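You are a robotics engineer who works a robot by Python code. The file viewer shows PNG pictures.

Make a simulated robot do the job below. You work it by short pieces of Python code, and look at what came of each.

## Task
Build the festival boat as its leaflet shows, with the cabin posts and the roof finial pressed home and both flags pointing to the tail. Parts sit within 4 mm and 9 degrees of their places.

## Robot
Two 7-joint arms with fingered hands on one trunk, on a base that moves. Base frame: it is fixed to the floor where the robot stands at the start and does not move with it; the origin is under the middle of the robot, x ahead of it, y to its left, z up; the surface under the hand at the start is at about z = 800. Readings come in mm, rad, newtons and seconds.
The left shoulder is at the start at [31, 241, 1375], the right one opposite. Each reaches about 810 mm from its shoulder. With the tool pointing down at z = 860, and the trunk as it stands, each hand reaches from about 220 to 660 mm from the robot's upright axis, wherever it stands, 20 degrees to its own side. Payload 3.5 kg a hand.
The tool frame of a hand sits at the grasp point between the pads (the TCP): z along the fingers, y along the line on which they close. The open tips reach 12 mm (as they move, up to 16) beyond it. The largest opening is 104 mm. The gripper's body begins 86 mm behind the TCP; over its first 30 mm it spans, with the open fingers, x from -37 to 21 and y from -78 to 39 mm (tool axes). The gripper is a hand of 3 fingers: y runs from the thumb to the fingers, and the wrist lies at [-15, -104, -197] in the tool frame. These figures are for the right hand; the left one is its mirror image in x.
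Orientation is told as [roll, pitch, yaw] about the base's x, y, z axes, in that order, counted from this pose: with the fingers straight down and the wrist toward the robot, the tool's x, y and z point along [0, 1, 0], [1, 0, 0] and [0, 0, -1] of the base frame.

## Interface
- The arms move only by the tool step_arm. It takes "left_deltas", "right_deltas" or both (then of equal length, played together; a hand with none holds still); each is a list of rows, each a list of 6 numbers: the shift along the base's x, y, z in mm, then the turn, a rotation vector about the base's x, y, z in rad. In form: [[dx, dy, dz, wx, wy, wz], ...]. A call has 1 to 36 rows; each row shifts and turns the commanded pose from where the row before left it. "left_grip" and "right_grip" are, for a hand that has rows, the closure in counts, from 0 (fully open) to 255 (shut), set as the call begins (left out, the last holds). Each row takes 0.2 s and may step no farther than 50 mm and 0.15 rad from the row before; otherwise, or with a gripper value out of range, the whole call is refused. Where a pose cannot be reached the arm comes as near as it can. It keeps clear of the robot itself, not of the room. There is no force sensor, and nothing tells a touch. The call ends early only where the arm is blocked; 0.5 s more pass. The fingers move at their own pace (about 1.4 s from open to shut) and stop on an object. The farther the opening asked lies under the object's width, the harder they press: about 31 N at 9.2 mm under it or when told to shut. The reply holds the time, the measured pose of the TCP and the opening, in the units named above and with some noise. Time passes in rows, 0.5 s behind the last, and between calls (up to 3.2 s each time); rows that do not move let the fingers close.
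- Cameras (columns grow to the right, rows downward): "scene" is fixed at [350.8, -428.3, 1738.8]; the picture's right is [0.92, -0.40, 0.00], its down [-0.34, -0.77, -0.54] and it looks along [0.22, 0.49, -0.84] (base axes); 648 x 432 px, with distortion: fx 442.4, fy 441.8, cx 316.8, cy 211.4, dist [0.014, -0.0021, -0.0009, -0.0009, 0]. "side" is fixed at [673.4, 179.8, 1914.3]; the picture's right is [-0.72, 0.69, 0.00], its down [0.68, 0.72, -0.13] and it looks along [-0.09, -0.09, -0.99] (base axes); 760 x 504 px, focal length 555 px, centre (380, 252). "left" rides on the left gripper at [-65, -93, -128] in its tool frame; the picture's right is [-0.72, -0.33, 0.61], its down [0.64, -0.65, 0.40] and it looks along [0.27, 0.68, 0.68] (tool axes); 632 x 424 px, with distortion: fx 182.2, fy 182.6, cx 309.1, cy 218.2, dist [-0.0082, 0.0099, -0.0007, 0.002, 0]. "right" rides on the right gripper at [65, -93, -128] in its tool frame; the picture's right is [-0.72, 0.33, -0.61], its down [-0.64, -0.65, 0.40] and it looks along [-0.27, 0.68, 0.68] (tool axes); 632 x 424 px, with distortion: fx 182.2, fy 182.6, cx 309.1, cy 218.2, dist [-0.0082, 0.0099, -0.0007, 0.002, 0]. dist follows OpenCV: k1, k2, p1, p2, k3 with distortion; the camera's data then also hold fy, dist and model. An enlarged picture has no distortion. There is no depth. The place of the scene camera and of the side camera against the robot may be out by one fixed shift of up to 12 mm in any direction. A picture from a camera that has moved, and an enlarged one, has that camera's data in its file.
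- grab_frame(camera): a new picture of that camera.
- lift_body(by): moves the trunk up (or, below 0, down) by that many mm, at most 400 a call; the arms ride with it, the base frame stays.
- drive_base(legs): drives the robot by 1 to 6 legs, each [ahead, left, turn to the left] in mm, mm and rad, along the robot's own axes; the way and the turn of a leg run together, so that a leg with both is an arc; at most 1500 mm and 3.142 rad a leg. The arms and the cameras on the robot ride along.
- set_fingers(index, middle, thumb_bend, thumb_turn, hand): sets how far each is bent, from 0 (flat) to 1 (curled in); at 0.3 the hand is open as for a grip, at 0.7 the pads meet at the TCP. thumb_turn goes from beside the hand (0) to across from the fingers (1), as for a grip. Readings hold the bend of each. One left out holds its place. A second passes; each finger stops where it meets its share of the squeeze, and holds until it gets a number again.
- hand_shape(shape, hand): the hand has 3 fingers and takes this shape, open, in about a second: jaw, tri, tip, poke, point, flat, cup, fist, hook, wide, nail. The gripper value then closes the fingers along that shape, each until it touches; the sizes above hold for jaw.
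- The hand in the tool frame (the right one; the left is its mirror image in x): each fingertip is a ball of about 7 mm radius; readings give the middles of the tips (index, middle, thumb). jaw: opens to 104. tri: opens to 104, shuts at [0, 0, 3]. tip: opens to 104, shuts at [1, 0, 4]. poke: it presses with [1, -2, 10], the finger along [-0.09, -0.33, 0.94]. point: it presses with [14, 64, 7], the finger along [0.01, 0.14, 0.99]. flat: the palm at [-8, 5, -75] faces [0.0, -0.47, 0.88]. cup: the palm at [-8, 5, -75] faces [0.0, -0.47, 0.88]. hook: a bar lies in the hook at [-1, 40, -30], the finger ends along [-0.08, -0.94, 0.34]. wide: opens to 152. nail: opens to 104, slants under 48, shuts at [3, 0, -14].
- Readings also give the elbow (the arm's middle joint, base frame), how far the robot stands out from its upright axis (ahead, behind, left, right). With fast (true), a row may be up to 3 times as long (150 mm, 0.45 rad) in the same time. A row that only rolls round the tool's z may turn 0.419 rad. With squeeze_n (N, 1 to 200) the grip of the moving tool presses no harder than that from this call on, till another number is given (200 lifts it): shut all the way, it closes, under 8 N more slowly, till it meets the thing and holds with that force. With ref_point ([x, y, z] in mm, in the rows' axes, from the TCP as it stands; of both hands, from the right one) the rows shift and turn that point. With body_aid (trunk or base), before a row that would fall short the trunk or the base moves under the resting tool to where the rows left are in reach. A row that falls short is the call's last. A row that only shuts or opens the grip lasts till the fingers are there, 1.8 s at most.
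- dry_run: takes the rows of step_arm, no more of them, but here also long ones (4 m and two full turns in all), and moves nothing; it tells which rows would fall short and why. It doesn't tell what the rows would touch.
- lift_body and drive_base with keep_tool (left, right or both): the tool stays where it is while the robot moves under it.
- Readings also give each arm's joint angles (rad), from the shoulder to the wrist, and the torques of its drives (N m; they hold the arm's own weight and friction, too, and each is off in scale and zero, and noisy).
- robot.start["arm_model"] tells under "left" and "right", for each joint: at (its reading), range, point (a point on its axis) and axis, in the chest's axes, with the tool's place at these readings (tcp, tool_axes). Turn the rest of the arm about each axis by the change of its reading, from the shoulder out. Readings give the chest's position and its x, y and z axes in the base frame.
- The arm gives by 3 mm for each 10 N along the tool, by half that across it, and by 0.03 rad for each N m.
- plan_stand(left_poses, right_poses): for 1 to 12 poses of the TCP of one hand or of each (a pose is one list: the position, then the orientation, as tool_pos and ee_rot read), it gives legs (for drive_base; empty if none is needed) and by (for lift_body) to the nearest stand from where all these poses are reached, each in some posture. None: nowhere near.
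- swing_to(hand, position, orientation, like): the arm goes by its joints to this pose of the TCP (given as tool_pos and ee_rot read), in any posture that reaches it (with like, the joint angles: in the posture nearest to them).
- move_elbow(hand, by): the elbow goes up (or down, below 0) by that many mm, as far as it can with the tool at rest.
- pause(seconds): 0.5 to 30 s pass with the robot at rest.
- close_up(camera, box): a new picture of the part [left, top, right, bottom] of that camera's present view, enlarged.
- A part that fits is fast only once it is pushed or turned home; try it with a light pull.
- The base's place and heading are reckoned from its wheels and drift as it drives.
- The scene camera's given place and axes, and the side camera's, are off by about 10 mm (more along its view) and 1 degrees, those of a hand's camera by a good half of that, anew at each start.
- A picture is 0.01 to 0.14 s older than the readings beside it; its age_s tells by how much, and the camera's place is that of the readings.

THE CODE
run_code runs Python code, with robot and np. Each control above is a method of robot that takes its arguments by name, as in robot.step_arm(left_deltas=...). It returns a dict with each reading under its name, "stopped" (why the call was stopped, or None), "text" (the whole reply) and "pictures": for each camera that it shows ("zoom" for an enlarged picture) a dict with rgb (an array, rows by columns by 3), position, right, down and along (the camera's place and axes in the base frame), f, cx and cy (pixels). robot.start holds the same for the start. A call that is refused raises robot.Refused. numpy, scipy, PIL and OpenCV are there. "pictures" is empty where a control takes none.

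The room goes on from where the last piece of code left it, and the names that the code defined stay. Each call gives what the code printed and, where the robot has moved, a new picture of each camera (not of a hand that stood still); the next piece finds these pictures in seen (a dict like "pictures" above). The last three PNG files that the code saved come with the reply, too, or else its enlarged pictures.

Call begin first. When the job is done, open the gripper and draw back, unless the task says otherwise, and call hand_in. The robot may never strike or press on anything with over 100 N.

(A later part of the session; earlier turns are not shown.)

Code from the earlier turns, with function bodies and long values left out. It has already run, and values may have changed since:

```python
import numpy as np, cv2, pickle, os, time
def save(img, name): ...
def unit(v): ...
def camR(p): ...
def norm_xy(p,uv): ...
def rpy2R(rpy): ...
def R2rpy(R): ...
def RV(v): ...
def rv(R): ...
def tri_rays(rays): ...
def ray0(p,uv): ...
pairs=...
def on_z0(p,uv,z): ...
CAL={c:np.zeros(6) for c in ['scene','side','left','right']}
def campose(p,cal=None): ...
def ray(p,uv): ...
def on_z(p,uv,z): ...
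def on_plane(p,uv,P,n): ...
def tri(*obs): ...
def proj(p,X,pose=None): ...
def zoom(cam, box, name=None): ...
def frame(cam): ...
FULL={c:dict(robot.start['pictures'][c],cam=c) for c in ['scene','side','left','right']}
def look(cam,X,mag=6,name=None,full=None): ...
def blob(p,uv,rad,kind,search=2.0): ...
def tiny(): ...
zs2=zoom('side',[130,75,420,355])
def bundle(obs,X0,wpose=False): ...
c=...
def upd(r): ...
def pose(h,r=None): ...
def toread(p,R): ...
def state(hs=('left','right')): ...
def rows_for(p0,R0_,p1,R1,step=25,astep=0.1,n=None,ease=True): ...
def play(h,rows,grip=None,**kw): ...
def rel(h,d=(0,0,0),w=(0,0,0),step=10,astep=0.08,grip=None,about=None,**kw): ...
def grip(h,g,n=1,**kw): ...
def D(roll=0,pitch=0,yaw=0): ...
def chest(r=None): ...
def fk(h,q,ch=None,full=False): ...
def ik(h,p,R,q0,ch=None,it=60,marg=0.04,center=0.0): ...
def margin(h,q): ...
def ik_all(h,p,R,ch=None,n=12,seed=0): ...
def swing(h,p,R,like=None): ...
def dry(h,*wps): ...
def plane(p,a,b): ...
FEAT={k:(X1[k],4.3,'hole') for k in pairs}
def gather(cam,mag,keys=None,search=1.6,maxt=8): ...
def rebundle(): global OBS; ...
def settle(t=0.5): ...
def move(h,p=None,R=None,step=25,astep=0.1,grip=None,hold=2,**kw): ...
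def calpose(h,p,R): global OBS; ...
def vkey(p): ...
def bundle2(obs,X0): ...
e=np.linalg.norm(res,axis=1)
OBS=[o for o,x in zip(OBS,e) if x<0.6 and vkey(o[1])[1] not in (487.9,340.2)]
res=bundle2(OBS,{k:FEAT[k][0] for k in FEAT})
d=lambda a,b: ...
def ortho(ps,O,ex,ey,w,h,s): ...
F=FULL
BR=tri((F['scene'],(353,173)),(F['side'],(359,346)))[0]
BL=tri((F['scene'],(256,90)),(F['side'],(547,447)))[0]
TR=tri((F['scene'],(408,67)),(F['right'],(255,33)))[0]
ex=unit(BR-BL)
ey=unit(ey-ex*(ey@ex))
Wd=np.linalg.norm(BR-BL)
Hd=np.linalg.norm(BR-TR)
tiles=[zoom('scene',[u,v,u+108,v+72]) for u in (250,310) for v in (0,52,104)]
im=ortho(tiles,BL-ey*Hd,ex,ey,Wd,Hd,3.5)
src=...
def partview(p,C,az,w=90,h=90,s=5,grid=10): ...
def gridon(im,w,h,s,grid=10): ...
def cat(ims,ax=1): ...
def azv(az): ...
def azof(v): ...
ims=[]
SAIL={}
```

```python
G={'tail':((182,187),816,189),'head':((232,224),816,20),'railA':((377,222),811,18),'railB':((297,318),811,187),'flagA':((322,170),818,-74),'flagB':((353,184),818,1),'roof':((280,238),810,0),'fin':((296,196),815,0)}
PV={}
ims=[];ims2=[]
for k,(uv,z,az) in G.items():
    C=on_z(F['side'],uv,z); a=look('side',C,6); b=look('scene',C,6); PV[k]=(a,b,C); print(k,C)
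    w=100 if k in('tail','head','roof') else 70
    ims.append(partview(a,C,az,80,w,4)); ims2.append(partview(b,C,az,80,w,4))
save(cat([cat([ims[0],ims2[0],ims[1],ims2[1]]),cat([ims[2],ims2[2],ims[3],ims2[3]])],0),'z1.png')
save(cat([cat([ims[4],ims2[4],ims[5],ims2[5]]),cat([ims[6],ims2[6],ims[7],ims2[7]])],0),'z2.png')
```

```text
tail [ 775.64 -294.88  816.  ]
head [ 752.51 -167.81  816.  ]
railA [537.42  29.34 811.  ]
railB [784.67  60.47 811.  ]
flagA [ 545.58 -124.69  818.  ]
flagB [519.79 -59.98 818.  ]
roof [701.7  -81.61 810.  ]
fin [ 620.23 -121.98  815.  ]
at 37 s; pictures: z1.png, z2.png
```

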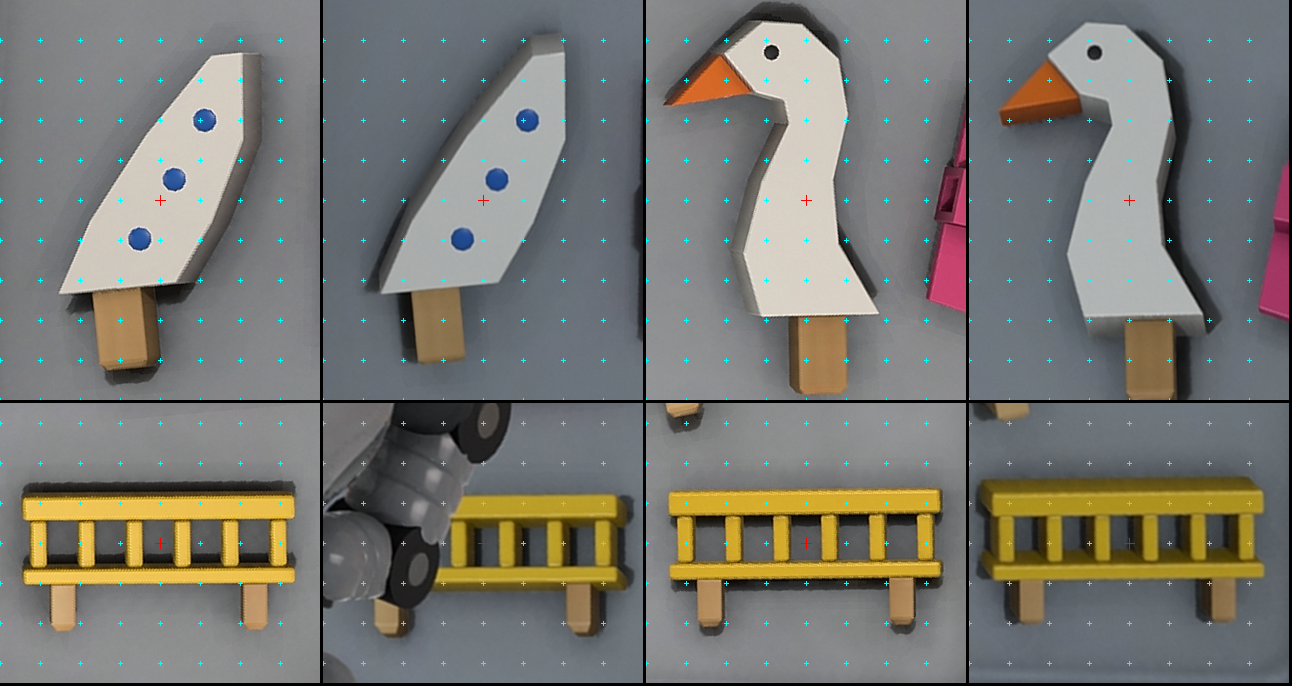

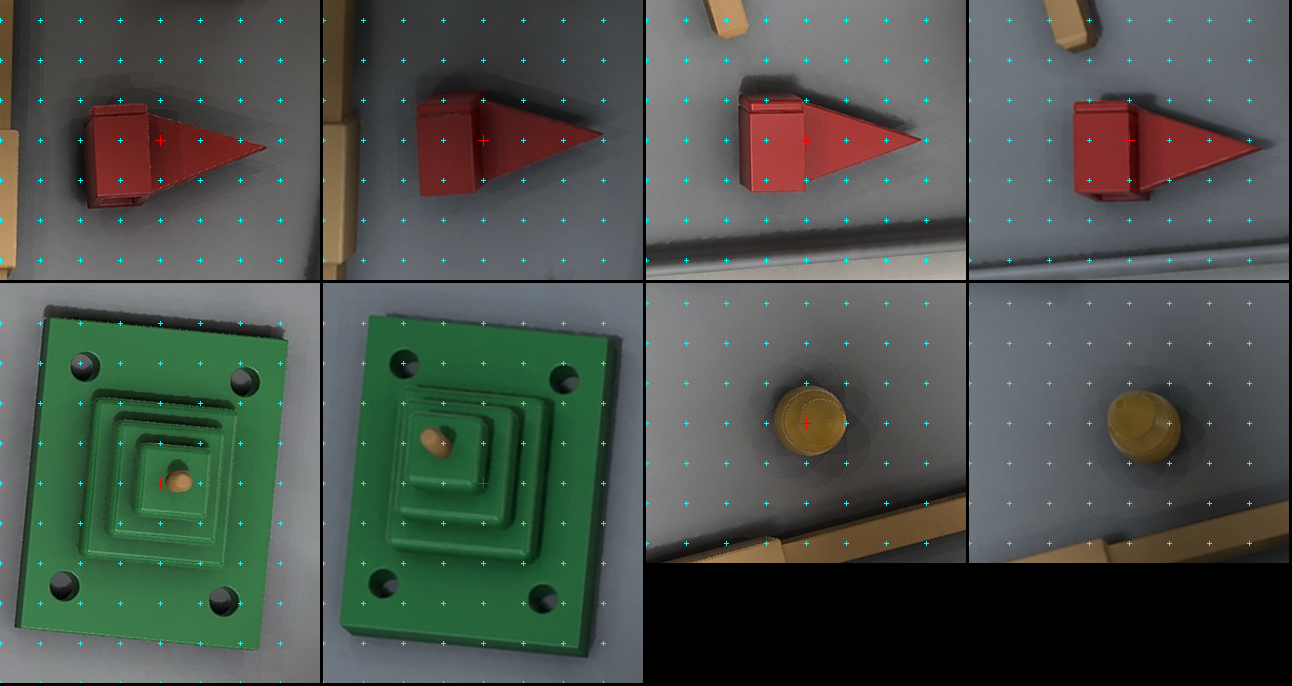

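```python
src=r'''
from scipy.ndimage import map_coordinates
def _tris(P):
    P=[np.array(p,float) for p in P]; idx=list(range(len(P))); T=[]
    cr=lambda a,b,c:(b[0]-a[0])*(c[1]-a[1])-(b[1]-a[1])*(c[0]-a[0])
    s=np.sign(sum(P[i][0]*P[(i+1)%len(P)][1]-P[i][1]*P[(i+1)%len(P)][0] for i in idx))
    while len(idx)>3:
        for k in range(len(idx)):
            a,b,c=idx[k-1],idx[k],idx[(k+1)%len(idx)]
            if s*cr(P[a],P[b],P[c])<=0: continue
            if any(s*cr(P[a],P[b],P[j])>0 and s*cr(P[b],P[c],P[j])>0 and s*cr(P[c],P[a],P[j])>0 for j in idx if j not in(a,b,c)): continue
            T.append((a,b,c)); idx.pop(k); break
        else: break
    T.append(tuple(idx[:3])); return T
def loft(A,B,P2,smooth=False,rims=(1,1),solid=True):
    A=np.array(A,float);B=np.array(B,float);n=len(A);V=np.vstack([A,B]);E=[];T=[]
    for i in range(n):
        j=(i+1)%n
        if rims[0]: E.append((i,j,-1,-1))
        if rims[1]: E.append((n+i,n+j,-1,-1))
        if solid: E.append((i,n+i,(i-1)%n,j) if smooth else (i,n+i,-1,-1)); T+=[(i,j,n+j),(i,n+j,n+i)]
    if solid:
        for t in _tris(P2): T+=[t,tuple(n+k for k in t)]
    return V,E,T
def prism(P,y0,y1): return loft([(x,y0,z) for x,z in P],[(x,y1,z) for x,z in P],P)
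def box(x0,x1,y0,y1,z0,z1): return prism([(x0,z0),(x1,z0),(x1,z1),(x0,z1)],y0,y1)
def sq(w,z0,z1,x=0,y=0,w2=None): w2=w2 or w; return box(x-w/2,x+w/2,y-w2/2,y+w2/2,z0,z1)
def cyl(r,z0,z1,x=0,y=0,r1=None,n=20,rims=(1,1),solid=True):
    a=np.arange(n)*2*np.pi/n; r1=r if r1 is None else r1; c,s=np.cos(a),np.sin(a)
    return loft(np.c_[x+r*c,y+r*s,np.full(n,z0)],np.c_[x+r1*c,y+r1*s,np.full(n,z1)],np.c_[c,s],True,rims,solid)
def ring(r,z,x=0,y=0): return cyl(r,z,z,x,y,n=12,rims=(1,0),solid=False)
def dot(r,x,y,z,n=10):
    a=np.arange(n)*2*np.pi/n; P=np.c_[x+r*np.cos(a),np.full(n,y),z+r*np.sin(a)]; return loft(P,P,None,rims=(1,0),solid=False)
def rect(w,w2,z,x=0,y=0):
    P=[(x-w/2,y-w2/2,z),(x+w/2,y-w2/2,z),(x+w/2,y+w2/2,z),(x-w/2,y+w2/2,z)]; return loft(P,P,None,rims=(1,0),solid=False)
def mesh(*parts):
    V=[];E=[];T=[];o=0
    for v,e,t in parts:
        V.append(v); E+=[tuple(i+o if i>=0 else -1 for i in x) for x in e]; T+=[tuple(i+o for i in x) for x in t]; o+=len(v)
    return np.vstack(V),np.array(E),np.array(T).reshape(-1,3)
def hidden(o,X,TV,eps=0.35):
    if len(TV)==0: return np.zeros(len(X),bool)
    d=X-o; L=np.linalg.norm(d,axis=1); d=d/L[:,None]; e1=TV[:,1]-TV[:,0]; e2=TV[:,2]-TV[:,0]; s=o-TV[:,0]
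    a=d@np.cross(e2,e1).T; a=np.where(np.abs(a)<1e-9,1e-9,a); q=np.cross(s,e1)
    u=(d@np.cross(e2,s).T)/a; v=(d@q.T)/a; t=(e2*q).sum(1)/a
    return ((u>-1e-6)&(v>-1e-6)&(u+v<1+1e-6)&(t<L[:,None]-eps)&(t>0)).any(1)
def samples(M,Vw,p,ds=1.5,occ=None):
    V,E,T=M; o,R=campose(p); a,b=Vw[E[:,0]],Vw[E[:,1]]; keep=np.ones(len(E),bool); sm=E[:,2]>=0
    n=np.cross(b-a,a-o); keep[sm]=(((Vw[E[sm,2]]-a[sm])*n[sm]).sum(1)*((Vw[E[sm,3]]-a[sm])*n[sm]).sum(1))>0
    L=np.linalg.norm(b-a,axis=1); I=[];t=[]
    for i in np.where(keep&(L>0.2))[0]:
        k=max(1,int(L[i]/ds)); I+=[i]*k; t+=list((np.arange(k)+0.5)/k)
    I=np.array(I);t=np.array(t); X=a[I]+(b-a)[I]*t[:,None]; m=~hidden(o,X,Vw[T])&((X-o)@R[:,2]>20)
    if occ is not None:
        d=X-o; Ld=np.linalg.norm(d,axis=1); d=d/Ld[:,None]
        for c,r in occ:
            s=d@(c-o); m&=~((np.linalg.norm(o+d*s[:,None]-c,axis=1)<r)&(s<Ld)&(s>r))
    uv=proj(p,X); H,W=p['rgb'].shape[:2]; m&=(uv[:,0]>2)&(uv[:,0]<W-3)&(uv[:,1]>2)&(uv[:,1]<H-3)
    return I[m],t[m]
def _lab(p):
    if 'lab' not in p:
        l=cv2.cvtColor((p['rgb']/255.).astype(np.float32),cv2.COLOR_RGB2Lab); l[...,0]*=0.7; p['lab']=cv2.GaussianBlur(l,(0,0),0.8)
    return p['lab']
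def fitgen(fn,x0,sig,views,ranges=(3,2,1.2,0.8,0.6),occ=None,verbose=True,ds=1.5):
    "fn(x)->(mesh,world vertices); Gaussian prior sig about x0"
    x0=np.array(x0,float); x=x0.copy(); sig=np.array(sig,float); stats=[]
    for rg in ranges:
        for rep in range(2):
            M,Vw=fn(x); E=M[1]; data=[]
            for p in views:
                I,t=samples(M,Vw,p,ds,occ)
                if len(I)==0: data.append(None); continue
                cp=campose(p); a,b=Vw[E[I,0]],Vw[E[I,1]]; X=a+(b-a)*t[:,None]; uv=proj(p,X,cp); dd=(b-a)/np.linalg.norm(b-a,axis=1)[:,None]
                tg=proj(p,X+dd*0.5,cp)-uv; tl=np.linalg.norm(tg,axis=1); tg/=tl[:,None]+1e-9; nn=np.c_[-tg[:,1],tg[:,0]]
                ppm=p['f']/np.median((X-cp[0])@cp[1][:,2]); K=max(3,rg*ppm); s=np.arange(-K-1,K+1.01,0.5); lab=_lab(p); prof=0
                for off in (-0.4*ppm,0,0.4*ppm):
                    P=uv[:,None]+s[None,:,None]*nn[:,None]+off*tg[:,None]
                    prof=prof+np.stack([map_coordinates(lab[...,c],[P[...,1],P[...,0]],order=1,mode='nearest') for c in range(3)],-1)/3
                g=np.linalg.norm(prof[:,3:]-prof[:,:-3],axis=2)/1.5; sg=(s[3:]+s[:-3])/2
                pk=np.zeros_like(g,bool); pk[:,1:-1]=(g[:,1:-1]>=g[:,2:])&(g[:,1:-1]>g[:,:-2])
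                sc=np.where(pk,np.minimum(g,8)**0.7*np.exp(-0.5*(sg/(0.7*K))**2),0); j=np.clip(sc.argmax(1),1,len(sg)-2); r=np.arange(len(j))
                g0,g1,g2=g[r,j-1],g[r,j],g[r,j+1]; dj=np.clip(0.5*(g0-g2)/np.minimum(g0-2*g1+g2,-1e-6),-1,1)
                w=np.clip((g1-0.5)/3,0,1)*(sc.max(1)>0)*np.clip(tl/(0.25*ppm),0,1)
                data.append((p,cp,I,t,nn,(uv*nn).sum(1)+sg[j]+0.5*dj,w,ppm))
            data_=[d for d in data if d]
            def res(x):
                V=fn(x)[1]; out=[]
                for p,cp,I,t,nn,c,w,ppm in data_:
                    X=V[E[I,0]]*(1-t[:,None])+V[E[I,1]]*t[:,None]; out.append(((proj(p,X,cp)*nn).sum(1)-c)/ppm)
                return np.concatenate(out)
            w0=np.concatenate([d[6] for d in data_]); r=res(x); h=np.minimum(sig*0.01,0.01)
            J=np.stack([(res(x+np.eye(len(x))[i]*h[i])-r)/h[i] for i in range(len(x))],1); dx=np.zeros(len(x))
            for _ in range(6):
                e=r+J@dx; w=w0/(1+(e/(0.3*rg))**2)**2/1.0**2; A=J.T@(J*w[:,None])+np.diag(1/sig**2)
                dx=np.linalg.solve(A,-J.T@(w*r)-(x-x0)/sig**2)
            x=x+dx
    e=r+J@dx; k=0
    for d in data_:
        n=len(d[2]); stats.append('%s %d/%d'%(d[0]['cam'],((np.abs(e[k:k+n])<0.35)&(d[6]>0.2)).sum(),n)); k+=n
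    if verbose: print('  fit',', '.join(stats))
    return x,np.sqrt(np.diag(np.linalg.inv(A)))
def fitpose(M,P,R,views,sp=3,sa=5,ranges=(3,2,1.2,0.8,0.6),occ=None,verbose=True,ds=1.5):
    V=M[0]; c=V.mean(0); P=np.asarray(P,float); C=P+R@c
    fn=lambda x:(M,C+x[:3]+(V-c)@(RV(np.radians(x[3:]))@R).T)
    x,sd=fitgen(fn,np.zeros(6),np.r_[np.broadcast_to(sp,3),np.broadcast_to(sa,3)],views,ranges,occ,verbose,ds)
    R2=RV(np.radians(x[3:]))@R
    if verbose: print('  moved',x,'sd',sd)
    return C+x[:3]-R2@c,R2
def overlay(p,items,crop=True,size=420,col=(0,255,0),pad=8,occ=None):
    im=p['rgb']; H,W=im.shape[:2]; U=[]
    for M,P,R in items:
        Vw=M[0]@R.T+P; I,t=samples(M,Vw,p,1.0,occ); E=M[1]
        if len(I): U.append(proj(p,Vw[E[I,0]]*(1-t[:,None])+Vw[E[I,1]]*t[:,None]))
    if not U: return im.copy()
    U=np.vstack(U); o,Rc=campose(p); ppm=p['f']/((items[0][1]-o)@Rc[:,2])
    lo=np.maximum(U.min(0)-pad*ppm,0).astype(int) if crop else np.zeros(2,int); hi=np.minimum(U.max(0)+pad*ppm,[W,H]).astype(int) if crop else np.array([W,H])
    s=size/max(hi-lo); im=cv2.resize(np.ascontiguousarray(im[lo[1]:hi[1],lo[0]:hi[0]]),None,fx=s,fy=s,interpolation=cv2.INTER_CUBIC)
    for u in np.round((U-lo+0.5)*s-0.5).astype(int):
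        if 0<=u[0]<im.shape[1] and 0<=u[1]<im.shape[0]: im[u[1],u[0]]=col
    return im
def lying(az,face):
    "part z along azimuth az; its y axis up (face=1) or down (face=-1)"
    z=azv(az); y=np.array([0,0,face*1.]); return np.stack([np.cross(y,z),y,z],1)
def Rz(a): return RV([0,0,np.radians(a)])
'''
open('tb6.py','w').write(src); exec(src)
def pix2part(P,o,ang,sx):
    P=(np.array(P,float)-o)/4*[1,-1]; a=np.radians(ang); P=P@np.array([[np.cos(a),-np.sin(a)],[np.sin(a),np.cos(a)]]); return P*[sx,1]
tailP=pix2part([(60,293),(178,283),(212,225),(243,140),(243,53),(211,56),(150,135),(91,218)],(119,288),4.8,-1)
headP=pix2part([(760,315),(879,313),(839,243),(835,180),(847,112),(839,58),(803,23),(763,23),(724,55),(750,91),(783,101),(789,125),(762,180),(744,252)],(819.5,314),1,-1)
beakP=pix2part([(724,55),(750,91),(676,102)],(819.5,314),1,-1)
def m_tail(P,pw=12,pt=8,pl=19.5): return mesh(prism(P,-6,6),box(-pw/2,pw/2,-pt/2,pt/2,-pl,0))
def m_head(P,B,pw=12,pt=8,pl=19.5): return mesh(prism(P,-6,6),prism(B,-4,4),box(-pw/2,pw/2,-pt/2,pt/2,-pl,0))
def topart(k,px,w=80,h=100):
    C=PV[k][2]; a=np.radians(G[k][2]); return C+np.array([np.sin(a),-np.cos(a),0])*(px[0]/4-w/2)+azv(G[k][2])*(h/2-px[1]/4)
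PART={}
out=[]
for k,P0,org,daz in [('tail',tailP,(119,288),4.8),('head',np.vstack([headP,beakP[2:]]),(819.5-646,314),1)]:
    O=topart(k,org)-[0,0,6]; R=lying(G[k][2]+daz,1); n=len(P0); views=list(PV[k][:2])+[look('right',O+R@[0,0,25],6),look('left',O+R@[0,0,25],6)]
    def mk(x):
        P=P0+x[9:].reshape(-1,2); P[:2,1]=0; P[0,0]=-P[1,0]
        return m_tail(P,*x[6:9]) if k=='tail' else m_head(P[:-1],P[[8,9,14]],*x[6:9])
    def fn(x):
        M=mk(x); return M,M[0]@(RV(np.radians(x[3:6]))@R).T+O+x[:3]
    x,sd=fitgen(fn,np.r_[np.zeros(6),12,8,19.5,np.zeros(2*n)],np.r_[2,2,2,.3,.3,3,1,1,1,np.ones(2*n)],views[:2],(1.5,1,0.7,0.5))
    M=mk(x); PART[k]=[M,O+x[:3],RV(np.radians(x[3:6]))@R]; print(k,x[:9],PART[k][1],azof(PART[k][2][:,2])); print(np.round(M[0][:n,[0,2]],1).tolist())
    out.append(cat([overlay(v,[PART[k]],size=330) for v in views]))
save(cat(out,0),'z1.png')
```

```text
fit side 165/229, scene 177/244
tail [ 0.13 -0.66 -0.29 -0.01 -0.02 -0.12 12.01  8.02 19.58] [ 799.1  -302.22  809.71] -166.32356414032935
[[14.6, 0.0], [-14.6, 0.0], [-24.4, 13.9], [-34.3, 34.2], [-35.9, 55.9], [-27.9, 55.9], [-10.5, 37.8], [5.2, 17.8]]
  fit side 203/337, scene 237/369
head [-0.13 -0.16 -0.31 -0.01 -0.01  0.24 12.08  7.96 19.28] [ 726.76 -180.88  809.69] 21.237097248001422
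[[14.9, 0.0], [-14.9, 0.0], [-5.1, 17.7], [-4.0, 33.5], [-8.1, 50.4], [-6.1, 63.9], [2.9, 72.8], [13.0, 73.4], [22.9, 65.4], [16.3, 56.2], [8.1, 53.5], [6.8, 47.5], [13.8, 33.8], [18.8, 15.8], [14.9, 0.0]]
at 37 s; pictures: z1.png
```

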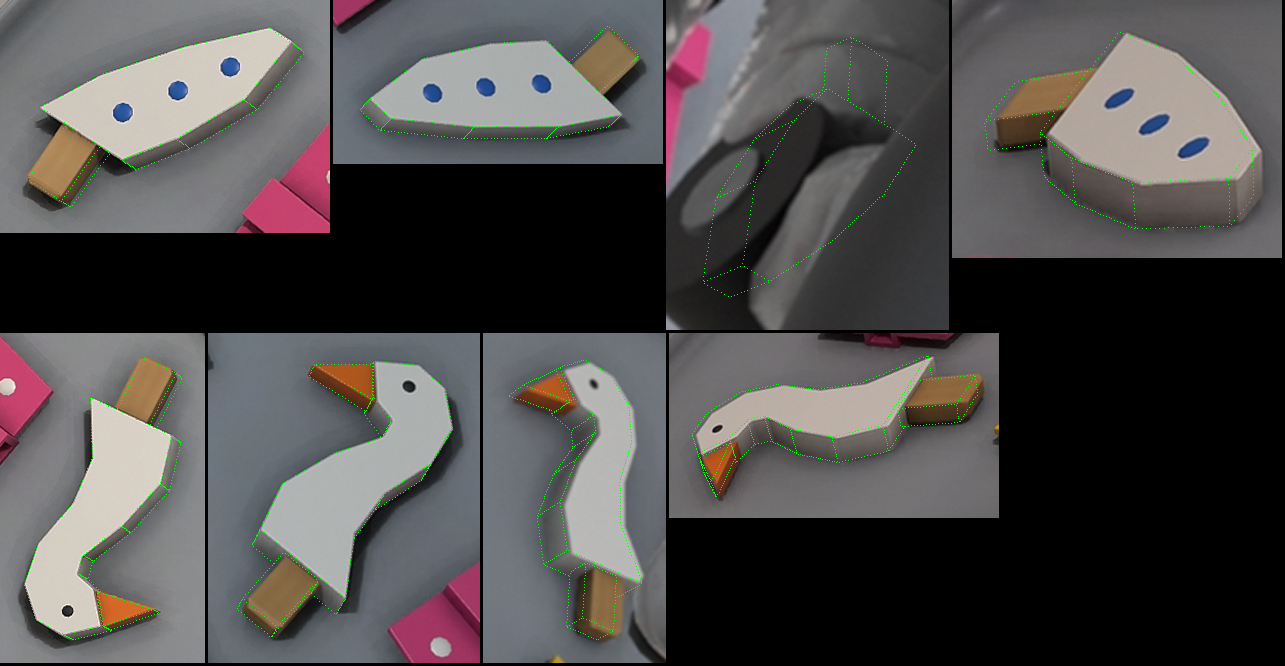

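```python
FZ=803.7
src=r'''
def m_mast(L,cw=12,ch=30,w=8,pl=18): return mesh(sq(w,-pl,0),sq(cw,0,ch),sq(w,ch,L))
def m_rail(L=68,h=22,tb=6,bb=4,t=8,t2=8,pl=12,pw=6): return mesh(box(-L/2,L/2,-t/2,t/2,h-tb,h),box(-L/2,L/2,-t2/2,t2/2,0,bb),*[sq(4,bb,h-tb,x) for x in(-30,-18,-6,6,18,30)],sq(pw,-pl,0,-24),sq(pw,-pl,0,24))
def m_flag(w=14,h=23,L=36,t=2,z0=0,z1=20,zt=10): return mesh(sq(w,0,h),prism([(-w/2,z0),(-L,zt),(-w/2,z1)],-t/2,t/2),rect(9,9,0))
def m_sail(h,wb,wt,ac,w=14,t=3):
    return mesh(sq(w,0,h),*[prism([(s*w/2,0),(s*wb/2,0),(s*wt/2,h),(s*w/2,h)],-t/2,t/2) for s in(1,-1)],rect(9,9,0),rect(9,9,h),*[dot(2.8,s*ac/2,y*(t/2+0.4),h*k/4) for s in(1,-1) for y in(1,-1) for k in(1,2,3)])
def m_roof(L=78,W=60,t=6,a1=40,h1=13,a2=28,h2=20,a3=16,h3=27,pr=2.5,h4=35,hr=3.6):
    return mesh(sq(L,0,t,w2=W),sq(a1,t,h1,w2=a1*0.88),sq(a2,h1,h2,w2=a2*0.9),sq(a3,h2,h3),cyl(pr,h3,h4,n=12),*[ring(hr,t,x,y) for x in(-27.5,27.5) for y in(-20,20)])
def m_post(r=6,h=50,pr=3,tp=8,bp=12): return mesh(cyl(r,0,h),cyl(pr,h,h+tp,n=12),cyl(pr,-bp,0,n=12))
def fitshape(mk,s0,ss,O,R,views,sp=(2,2,1),sa=(0.3,0.3,3),ranges=(2,1.4,1,0.7,0.5)):
    def fn(x):
        M=mk(*x[6:]); return M,M[0]@(RV(np.radians(x[3:6]))@R).T+O+x[:3]
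    x,sd=fitgen(fn,np.r_[np.zeros(6),s0],np.r_[sp,sa,ss],views,ranges)
    out=[mk(*x[6:]),O+x[:3],RV(np.radians(x[3:6]))@R]; print('   shape',x[6:],'P',out[1],'az z %.1f x %.1f'%(azof(out[2][:,2]),azof(out[2][:,0]))); return out
'''
open('tb7.py','w').write(src); exec(src)
out=[]
def two(C,mag=6): return [look('side',C,mag),look('scene',C,mag)]
for k,a,b,L in [('mastL',(418,396),(514,226),187),('mastS',(483,225),(365,154),127)]:
    A=on_z(zs2,a,812);B=on_z(zs2,b,812); print(k,np.linalg.norm(A-B)); az=azof(B-A); O=A+azv(az)*18; O[2]=FZ+6
    v=two((A+B)/2,4); L=np.linalg.norm(A-B)-18
    PART[k]=fitshape(m_mast,[L,12,30,8,18],[3,1,3,1,2],O,lying(az,1),v,sa=(1,1,2)); out+=[overlay(x,[PART[k]],size=330) for x in v]
out2=[]
for k,px,daz in [('railA',(159,583-403),0),('railB',(806-646,578-403),0.5)]:
    O=topart(k,px,80,70); O[2]=FZ+4; v=list(PV[k][:2])+[look('left',O,6)]
    PART[k]=fitshape(m_rail,[68,22,6,4,8,7,12,6],[1]*8,O,lying(G[k][2]+daz,1),v[:2],sa=(2,2,2)); out2+=[overlay(x,[PART[k]],size=300) for x in v[::2]]
out3=[]
for k,px,daz in [('flagA',(123,194),2),('flagB',(779-646,191),0)]:
    O=topart(k,px,80,70); O[2]=FZ+7; v=list(PV[k][:2])
    PART[k]=fitshape(m_flag,[14,23,36,2,0,20,10],[1]*7,O,lying(G[k][2]+daz,1),v,sa=(2,2,3)); out3+=[overlay(x,[PART[k]],size=300) for x in v]
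save(cat([cat(out),cat(out2),cat(out3)],0),'z1.png')
out=[]
for s,a in [('O',(60,76,66,42.5)),('PA',(50,66,54,37)),('PB',(50,66,54,37)),('YA',(40,54,38,30)),('YB',(40,54,38,30))]:
    C,az=SAIL[s]; O=C-azv(az)*a[0]/2; O[2]=FZ+7; v=two(C)
    PART[s]=fitshape(m_sail,list(a)+[14,3],[1]*6,O,lying(az,1),v)
O=topart('roof',(154,483-283)); O[2]=FZ; v=list(PV['roof'][:2])+[look('left',O,6)]
PART['roof']=fitshape(m_roof,[78,60,6,40,13,28,20,18,26,2.5,34,3.6],[1,1,1,2,2,2,2,2,2,.5,2,.5],O,Rz(-5.3),v[:2]); out+=[overlay(x,[PART['roof']],size=400) for x in v]
a=zoom('side',[200,85,327,169]); b=zoom('scene',[335,260,505,410]); b6=look('scene',on_z(a,(420,200),850),5)
for i,(u,w) in enumerate([((249,63),(265,344)),((351,150),(226,283)),((454,236),(186,223)),((558,324),(149,167))]):
    T,e=tri((a,u),(b,w)); print(T,e)
    PART['post%d'%i]=fitshape(lambda r,h,pr,tp:m_post(r,h,pr,tp),[6,50,3,8],[1,4,1,2],T-[0,0,58],np.eye(3),[a,b6],sp=(2,2,4),sa=(1,1,.01))
save(cat([cat(out),cat([overlay(x,[PART['post%d'%i] for i in range(4)],size=600) for x in (a,b6)])],0),'z2.png')
```

```text
mastL 218.10961488700022
  fit side 348/498, scene 435/502
   shape [200.56  11.65  30.15   7.95  17.85] P [737.05  20.41 810.42] az z -161.7 x -71.7
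mastS 158.5839485836058
  fit side 239/389, scene 306/387
   shape [141.57  11.68  29.88   8.01  18.56] P [577.16 -83.33 810.33] az z -75.5 x 14.5
  fit side 374/508, scene 307/523
   shape [67.87 21.8   5.74  3.7   7.59  7.02 11.86  5.96] P [527.91  26.61 807.98] az z 18.4 x 108.4
  fit side 346/513, scene 400/485
   shape [67.75 21.72  5.7   3.66  7.55  6.91 11.85  5.96] P [793.38  61.21 807.87] az z -172.4 x -82.4
  fit side 126/179, scene 74/159
   shape [13.88 22.66 35.9   1.91  0.46 20.   10.3 ] P [ 550.51 -109.42  810.68] az z -70.7 x 19.3
  fit side 87/154, scene 95/181
   shape [13.96 22.48 36.3   1.97  0.02 20.14 10.6 ] P [507.27 -53.58 810.7 ] az z 3.2 x 93.2
  fit side 351/490, scene 409/481
   shape [59.91 75.96 65.99 42.36 13.85  2.49] P [ 641.47 -257.8   810.55] az z -78.9 x 11.1
  fit side 366/419, scene 332/424
   shape [49.95 65.97 53.98 36.79 13.81  2.6 ] P [ 773.65 -251.96  810.42] az z 98.2 x -171.8
  fit side 365/420, scene 248/427
   shape [49.94 66.03 54.04 36.79 13.78  2.69] P [618.08  23.66 810.56] az z 119.8 x -150.2
  fit side 311/352, scene 263/353
   shape [39.95 54.05 38.06 30.01 13.86  2.51] P [ 684.47 -205.09  810.55] az z 168.1 x -101.9
  fit side 308/353, scene 245/355
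   shape [39.93 54.03 38.09 29.89 13.79  2.52] P [818.54 -50.79 810.57] az z -164.8 x -74.8
  fit side 633/712, scene 514/712
   shape [77.91 59.91  7.19 39.75 12.3  28.89 19.55 17.38 26.39  2.56 34.19  3.73] P [701.55 -79.76 804.26] az z -26.7 x -5.5
[ 564.76 -324.08  882.32] [0.7237895594201041, 0.7237895594201783]
  fit side 104/127, scene 107/122
   shape [ 5.99 49.12  3.05  8.08] P [ 565.22 -325.07  823.2 ] az z -62.1 x 0.0
[ 560.76 -280.36  880.47] [0.042160162774380526, 0.042160162774285144]
  fit side 103/128, scene 116/126
   shape [ 5.99 50.43  3.05  7.98] P [ 560.71 -280.36  821.9 ] az z -2.8 x -0.0
[ 555.85 -235.45  880.83] [0.20950033162503517, 0.20950033162516418]
  fit side 105/128, scene 111/127
   shape [ 5.98 50.16  3.04  7.8 ] P [ 556.2  -235.6   822.13] az z 26.2 x -0.0
[ 551.31 -190.97  879.5 ] [0.004028874876558423, 0.004028874876581311]
  fit side 115/127, scene 110/128
   shape [ 6.02 51.08  3.09  8.14] P [ 551.69 -190.87  821.18] az z 32.4 x -0.0
at 37 s; pictures: z1.png, z2.png
```

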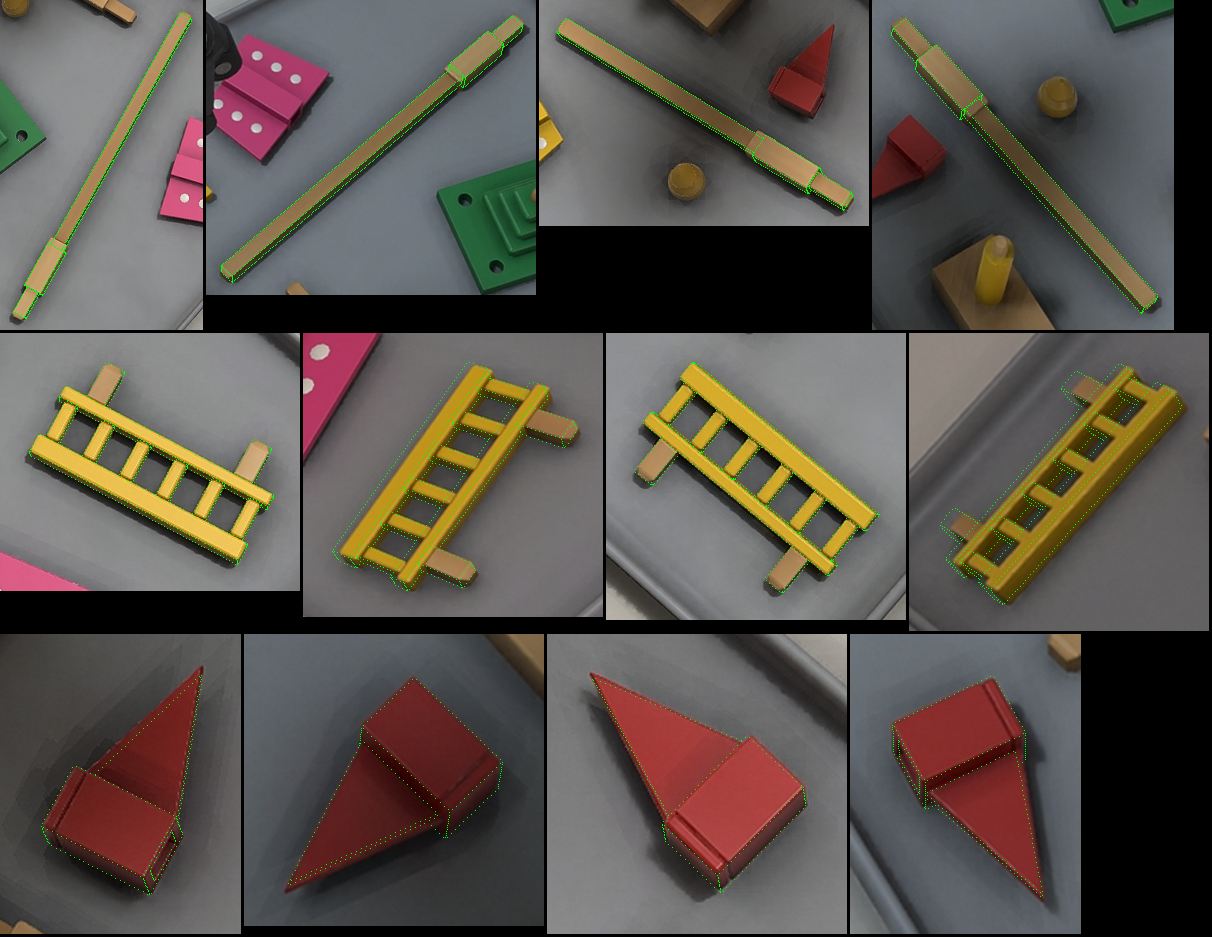

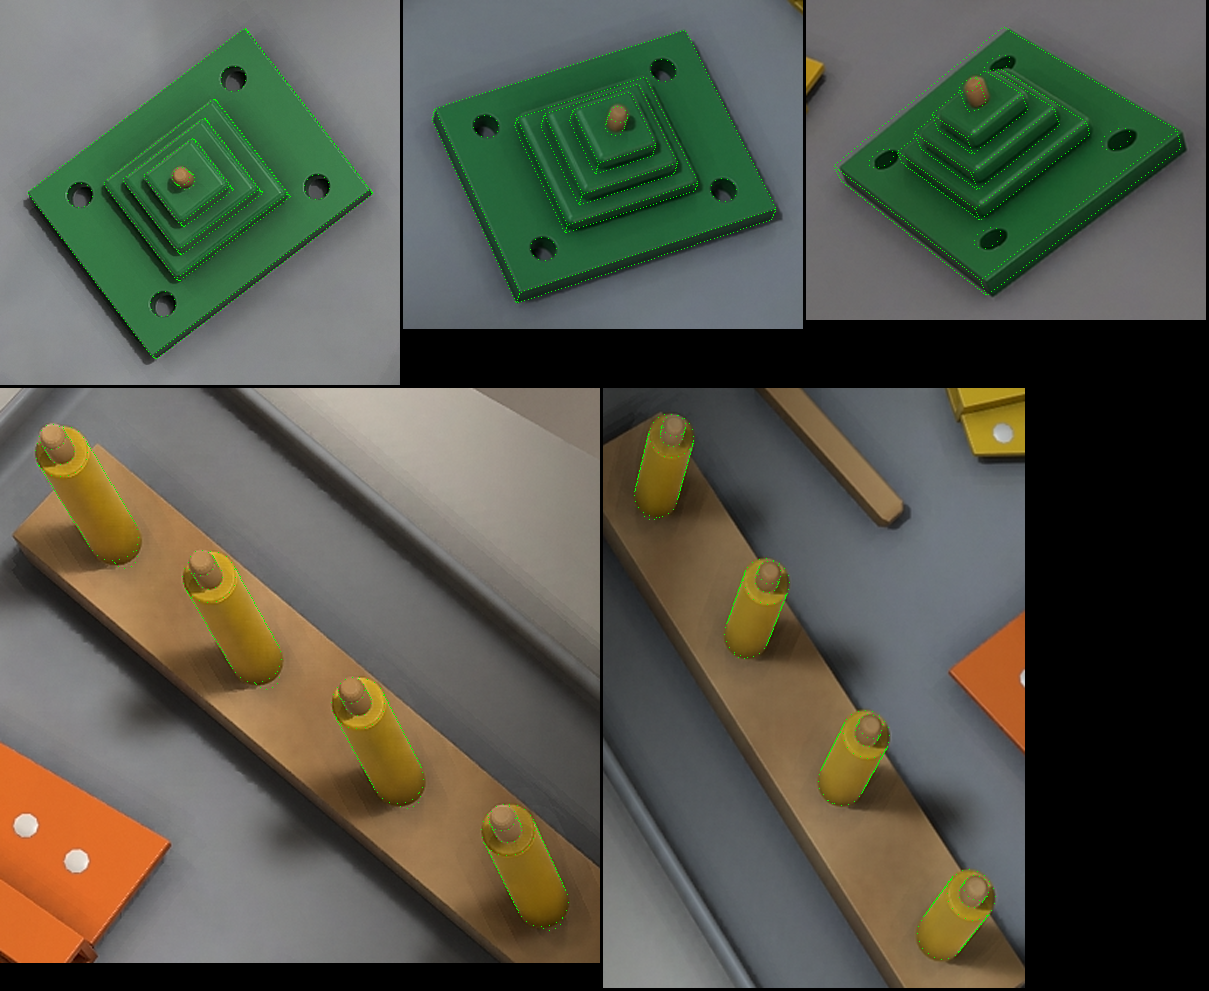

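```python
HP=(FEAT['bow'][0]+FEAT['stern'][0])/2; HR=Rz(azof(FEAT['bow'][0]-FEAT['stern'][0])); print(HP,azof(HR[:,0]))
for k in pairs: print(k,HR.T@(FEAT[k][0]-HP),end=' ')
src=r'''
def m_hull(a=13,b=9,m=9,r=7,pr=3.5):
    return mesh(rect(a,b,0,155),rect(a,b,0,-155),rect(m,m,0,88),rect(m,m,0,5),*[rect(r,r,0,x,y) for x in(70,22) for y in(-33,33)],*[ring(pr,0,x,y) for x in(-57.5,-112.5) for y in(-20,20)])
'''
open('tb8.py','w').write(src); exec(src)
v=[look(c,HP+HR@[x,0,0],6) for c in('side','scene') for x in(-80,80)]
PART['hull']=fitshape(m_hull,[13,9,9,7,3.5],[1]*5,HP,HR,v,ranges=(1,0.7,0.5))
upd(robot.hand_shape(shape='jaw',hand='right')); grip('right',215)
move('right',[520,-70,990],D(0,0,0)); 
move('left',[470,150,1010],D(-35,0,-35)); state()
a=look('left',pose('right')[0]+[-20,0,45],2.2); b=look('left',pose('right')[0]+[0,0,10],6)
upd(robot.hand_shape(shape='tip',hand='right')); grip('right',215); state('right')
c=look('left',pose('right')[0]+[-20,0,45],2.2); d=look('left',pose('right')[0]+[0,0,10],6)
save(cat([cat([a['rgb'],b['rgb']]),cat([c['rgb'],d['rgb']])],0),'z1.png')
```

```text
[509.22 357.65 850.12] -61.92297938637471
bow [155.07  -0.     0.02] stern [-155.07    0.     -0.02] fore [88.08  0.04 -0.01] main [ 5.01  0.04 -0.01] p1 [-57.92 -19.97   0.01] p2 [-113.02  -20.01   -0.  ] p3 [-113.     20.01   -0.01] p4 [-57.95  20.02   0.02] r1 [ 70.12 -32.89  -0.03] r2 [ 22.09 -32.95   0.  ] r3 [70.02 33.04 -0.01] r4 [22.04 33.05  0.01] Traceback (most recent call last):
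  File "code20", line 10, in <module>
    PART['hull']=fitshape(m_hull,[13,9,9,7,3.5],[1]*5,HP,HR,v,ranges=(1,0.7,0.5))
                 ~~~~~~~~^^^^^^^^^^^^^^^^^^^^^^^^^^^^^^^^^^^^^^^^^^^^^^^^^^^^^^^^
IndexError: arrays used as indices must be of integer (or boolean) type
at 37 s; pictures: 194_zoom.png, 195_zoom.png, 196_zoom.png
```

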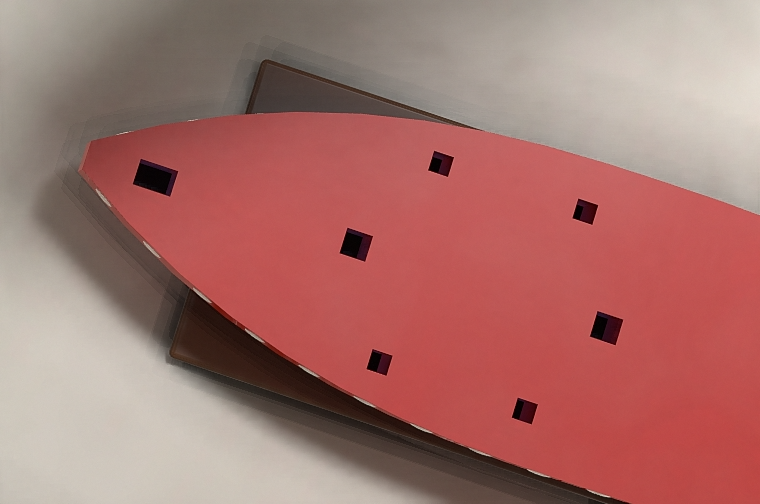

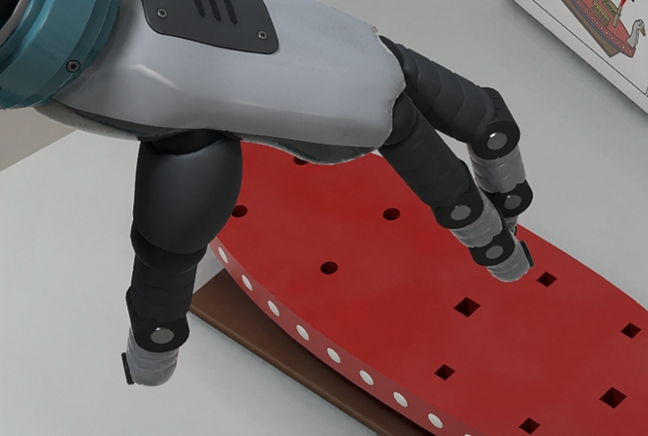

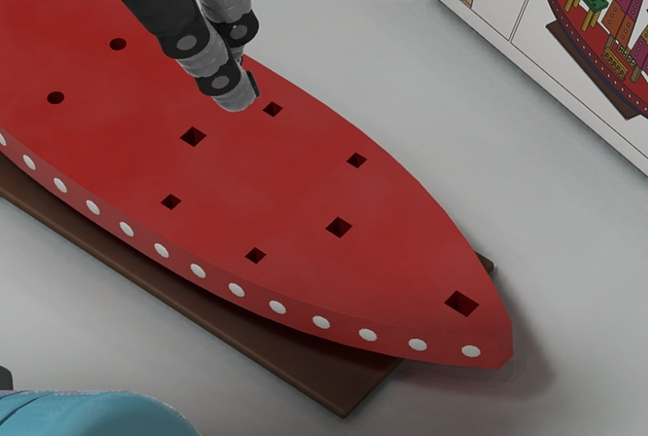

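```python
s=open('tb6.py').read().replace("np.array(T).reshape(-1,3)","np.array(T,int).reshape(-1,3)"); open('tb6.py','w').write(s); exec(s)
s=open('tb8.py').read().replace("(-57.5,-112.5)","(-58,-113)"); open('tb8.py','w').write(s); exec(s)
PART['hull']=fitshape(m_hull,[13,9,9,7,3.5],[1]*5,HP,HR,v,ranges=(1,0.7,0.5))
upd(robot.hand_shape(shape='jaw',hand='right')); grip('right',215)
move('right',[520,-70,990],D(0,0,0)); 
move('left',[470,150,1010],D(-35,0,-35)); state()
a=look('left',pose('right')[0]+[-20,0,45],2.2); b=look('left',pose('right')[0]+[0,0,10],6)
upd(robot.hand_shape(shape='tip',hand='right')); grip('right',215); state('right')
c=look('left',pose('right')[0]+[-20,0,45],2.2); d=look('left',pose('right')[0]+[0,0,10],6)
save(cat([cat([a['rgb'],b['rgb']]),cat([c['rgb'],d['rgb']])],0),'z1.png')
```

```text
fit side 126/126, side 130/130, scene 144/176, scene 154/154
   shape [12.56  8.47  8.44  6.51  3.83] P [509.3  357.69 850.13] az z -24.4 x -61.9
move off by [2.5 1.6 0.5] deg 0.4
left [ 471.8  149.6 1008.9] rpy [-35.07   0.17 -35.18] w 103.6 jaw q [ 0.47  0.24 -0.07  1.39  1.05 -1.5  -0.31] tips [[-5.4, 58.3, 2.9], [10.0, 58.9, 3.7], [0.0, -59.1, 2.6]]
right [522.3 -68.5 990.5] rpy [-0.23  0.17 -0.34] w 15.1 jaw q [ 0.67  0.2  -0.85  1.54  0.12 -1.39  0.84] tips [[5.5, 15.1, 3.8], [-11.6, 15.5, 4.7], [-0.1, -16.1, 2.7]]
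base [3.5, -3.0, -0.002] chest [11.2, 0.5, 1375.7] trunk [-469.0, 285.0]
right [522.5 -68.5 990.4] rpy [-0.23  0.17 -0.34] w 13.1 tip q [ 0.67  0.2  -0.85  1.54  0.12 -1.39  0.84] tips [[-0.3, 14.4, 3.9], [-9.0, -3.7, -47.6], [-0.2, -15.7, 3.0]]
base [3.5, -3.0, -0.002] chest [11.4, 0.5, 1375.7] trunk [-469.0, 285.0]
at 46 s; pictures: scene, right, left, side, z1.png
```

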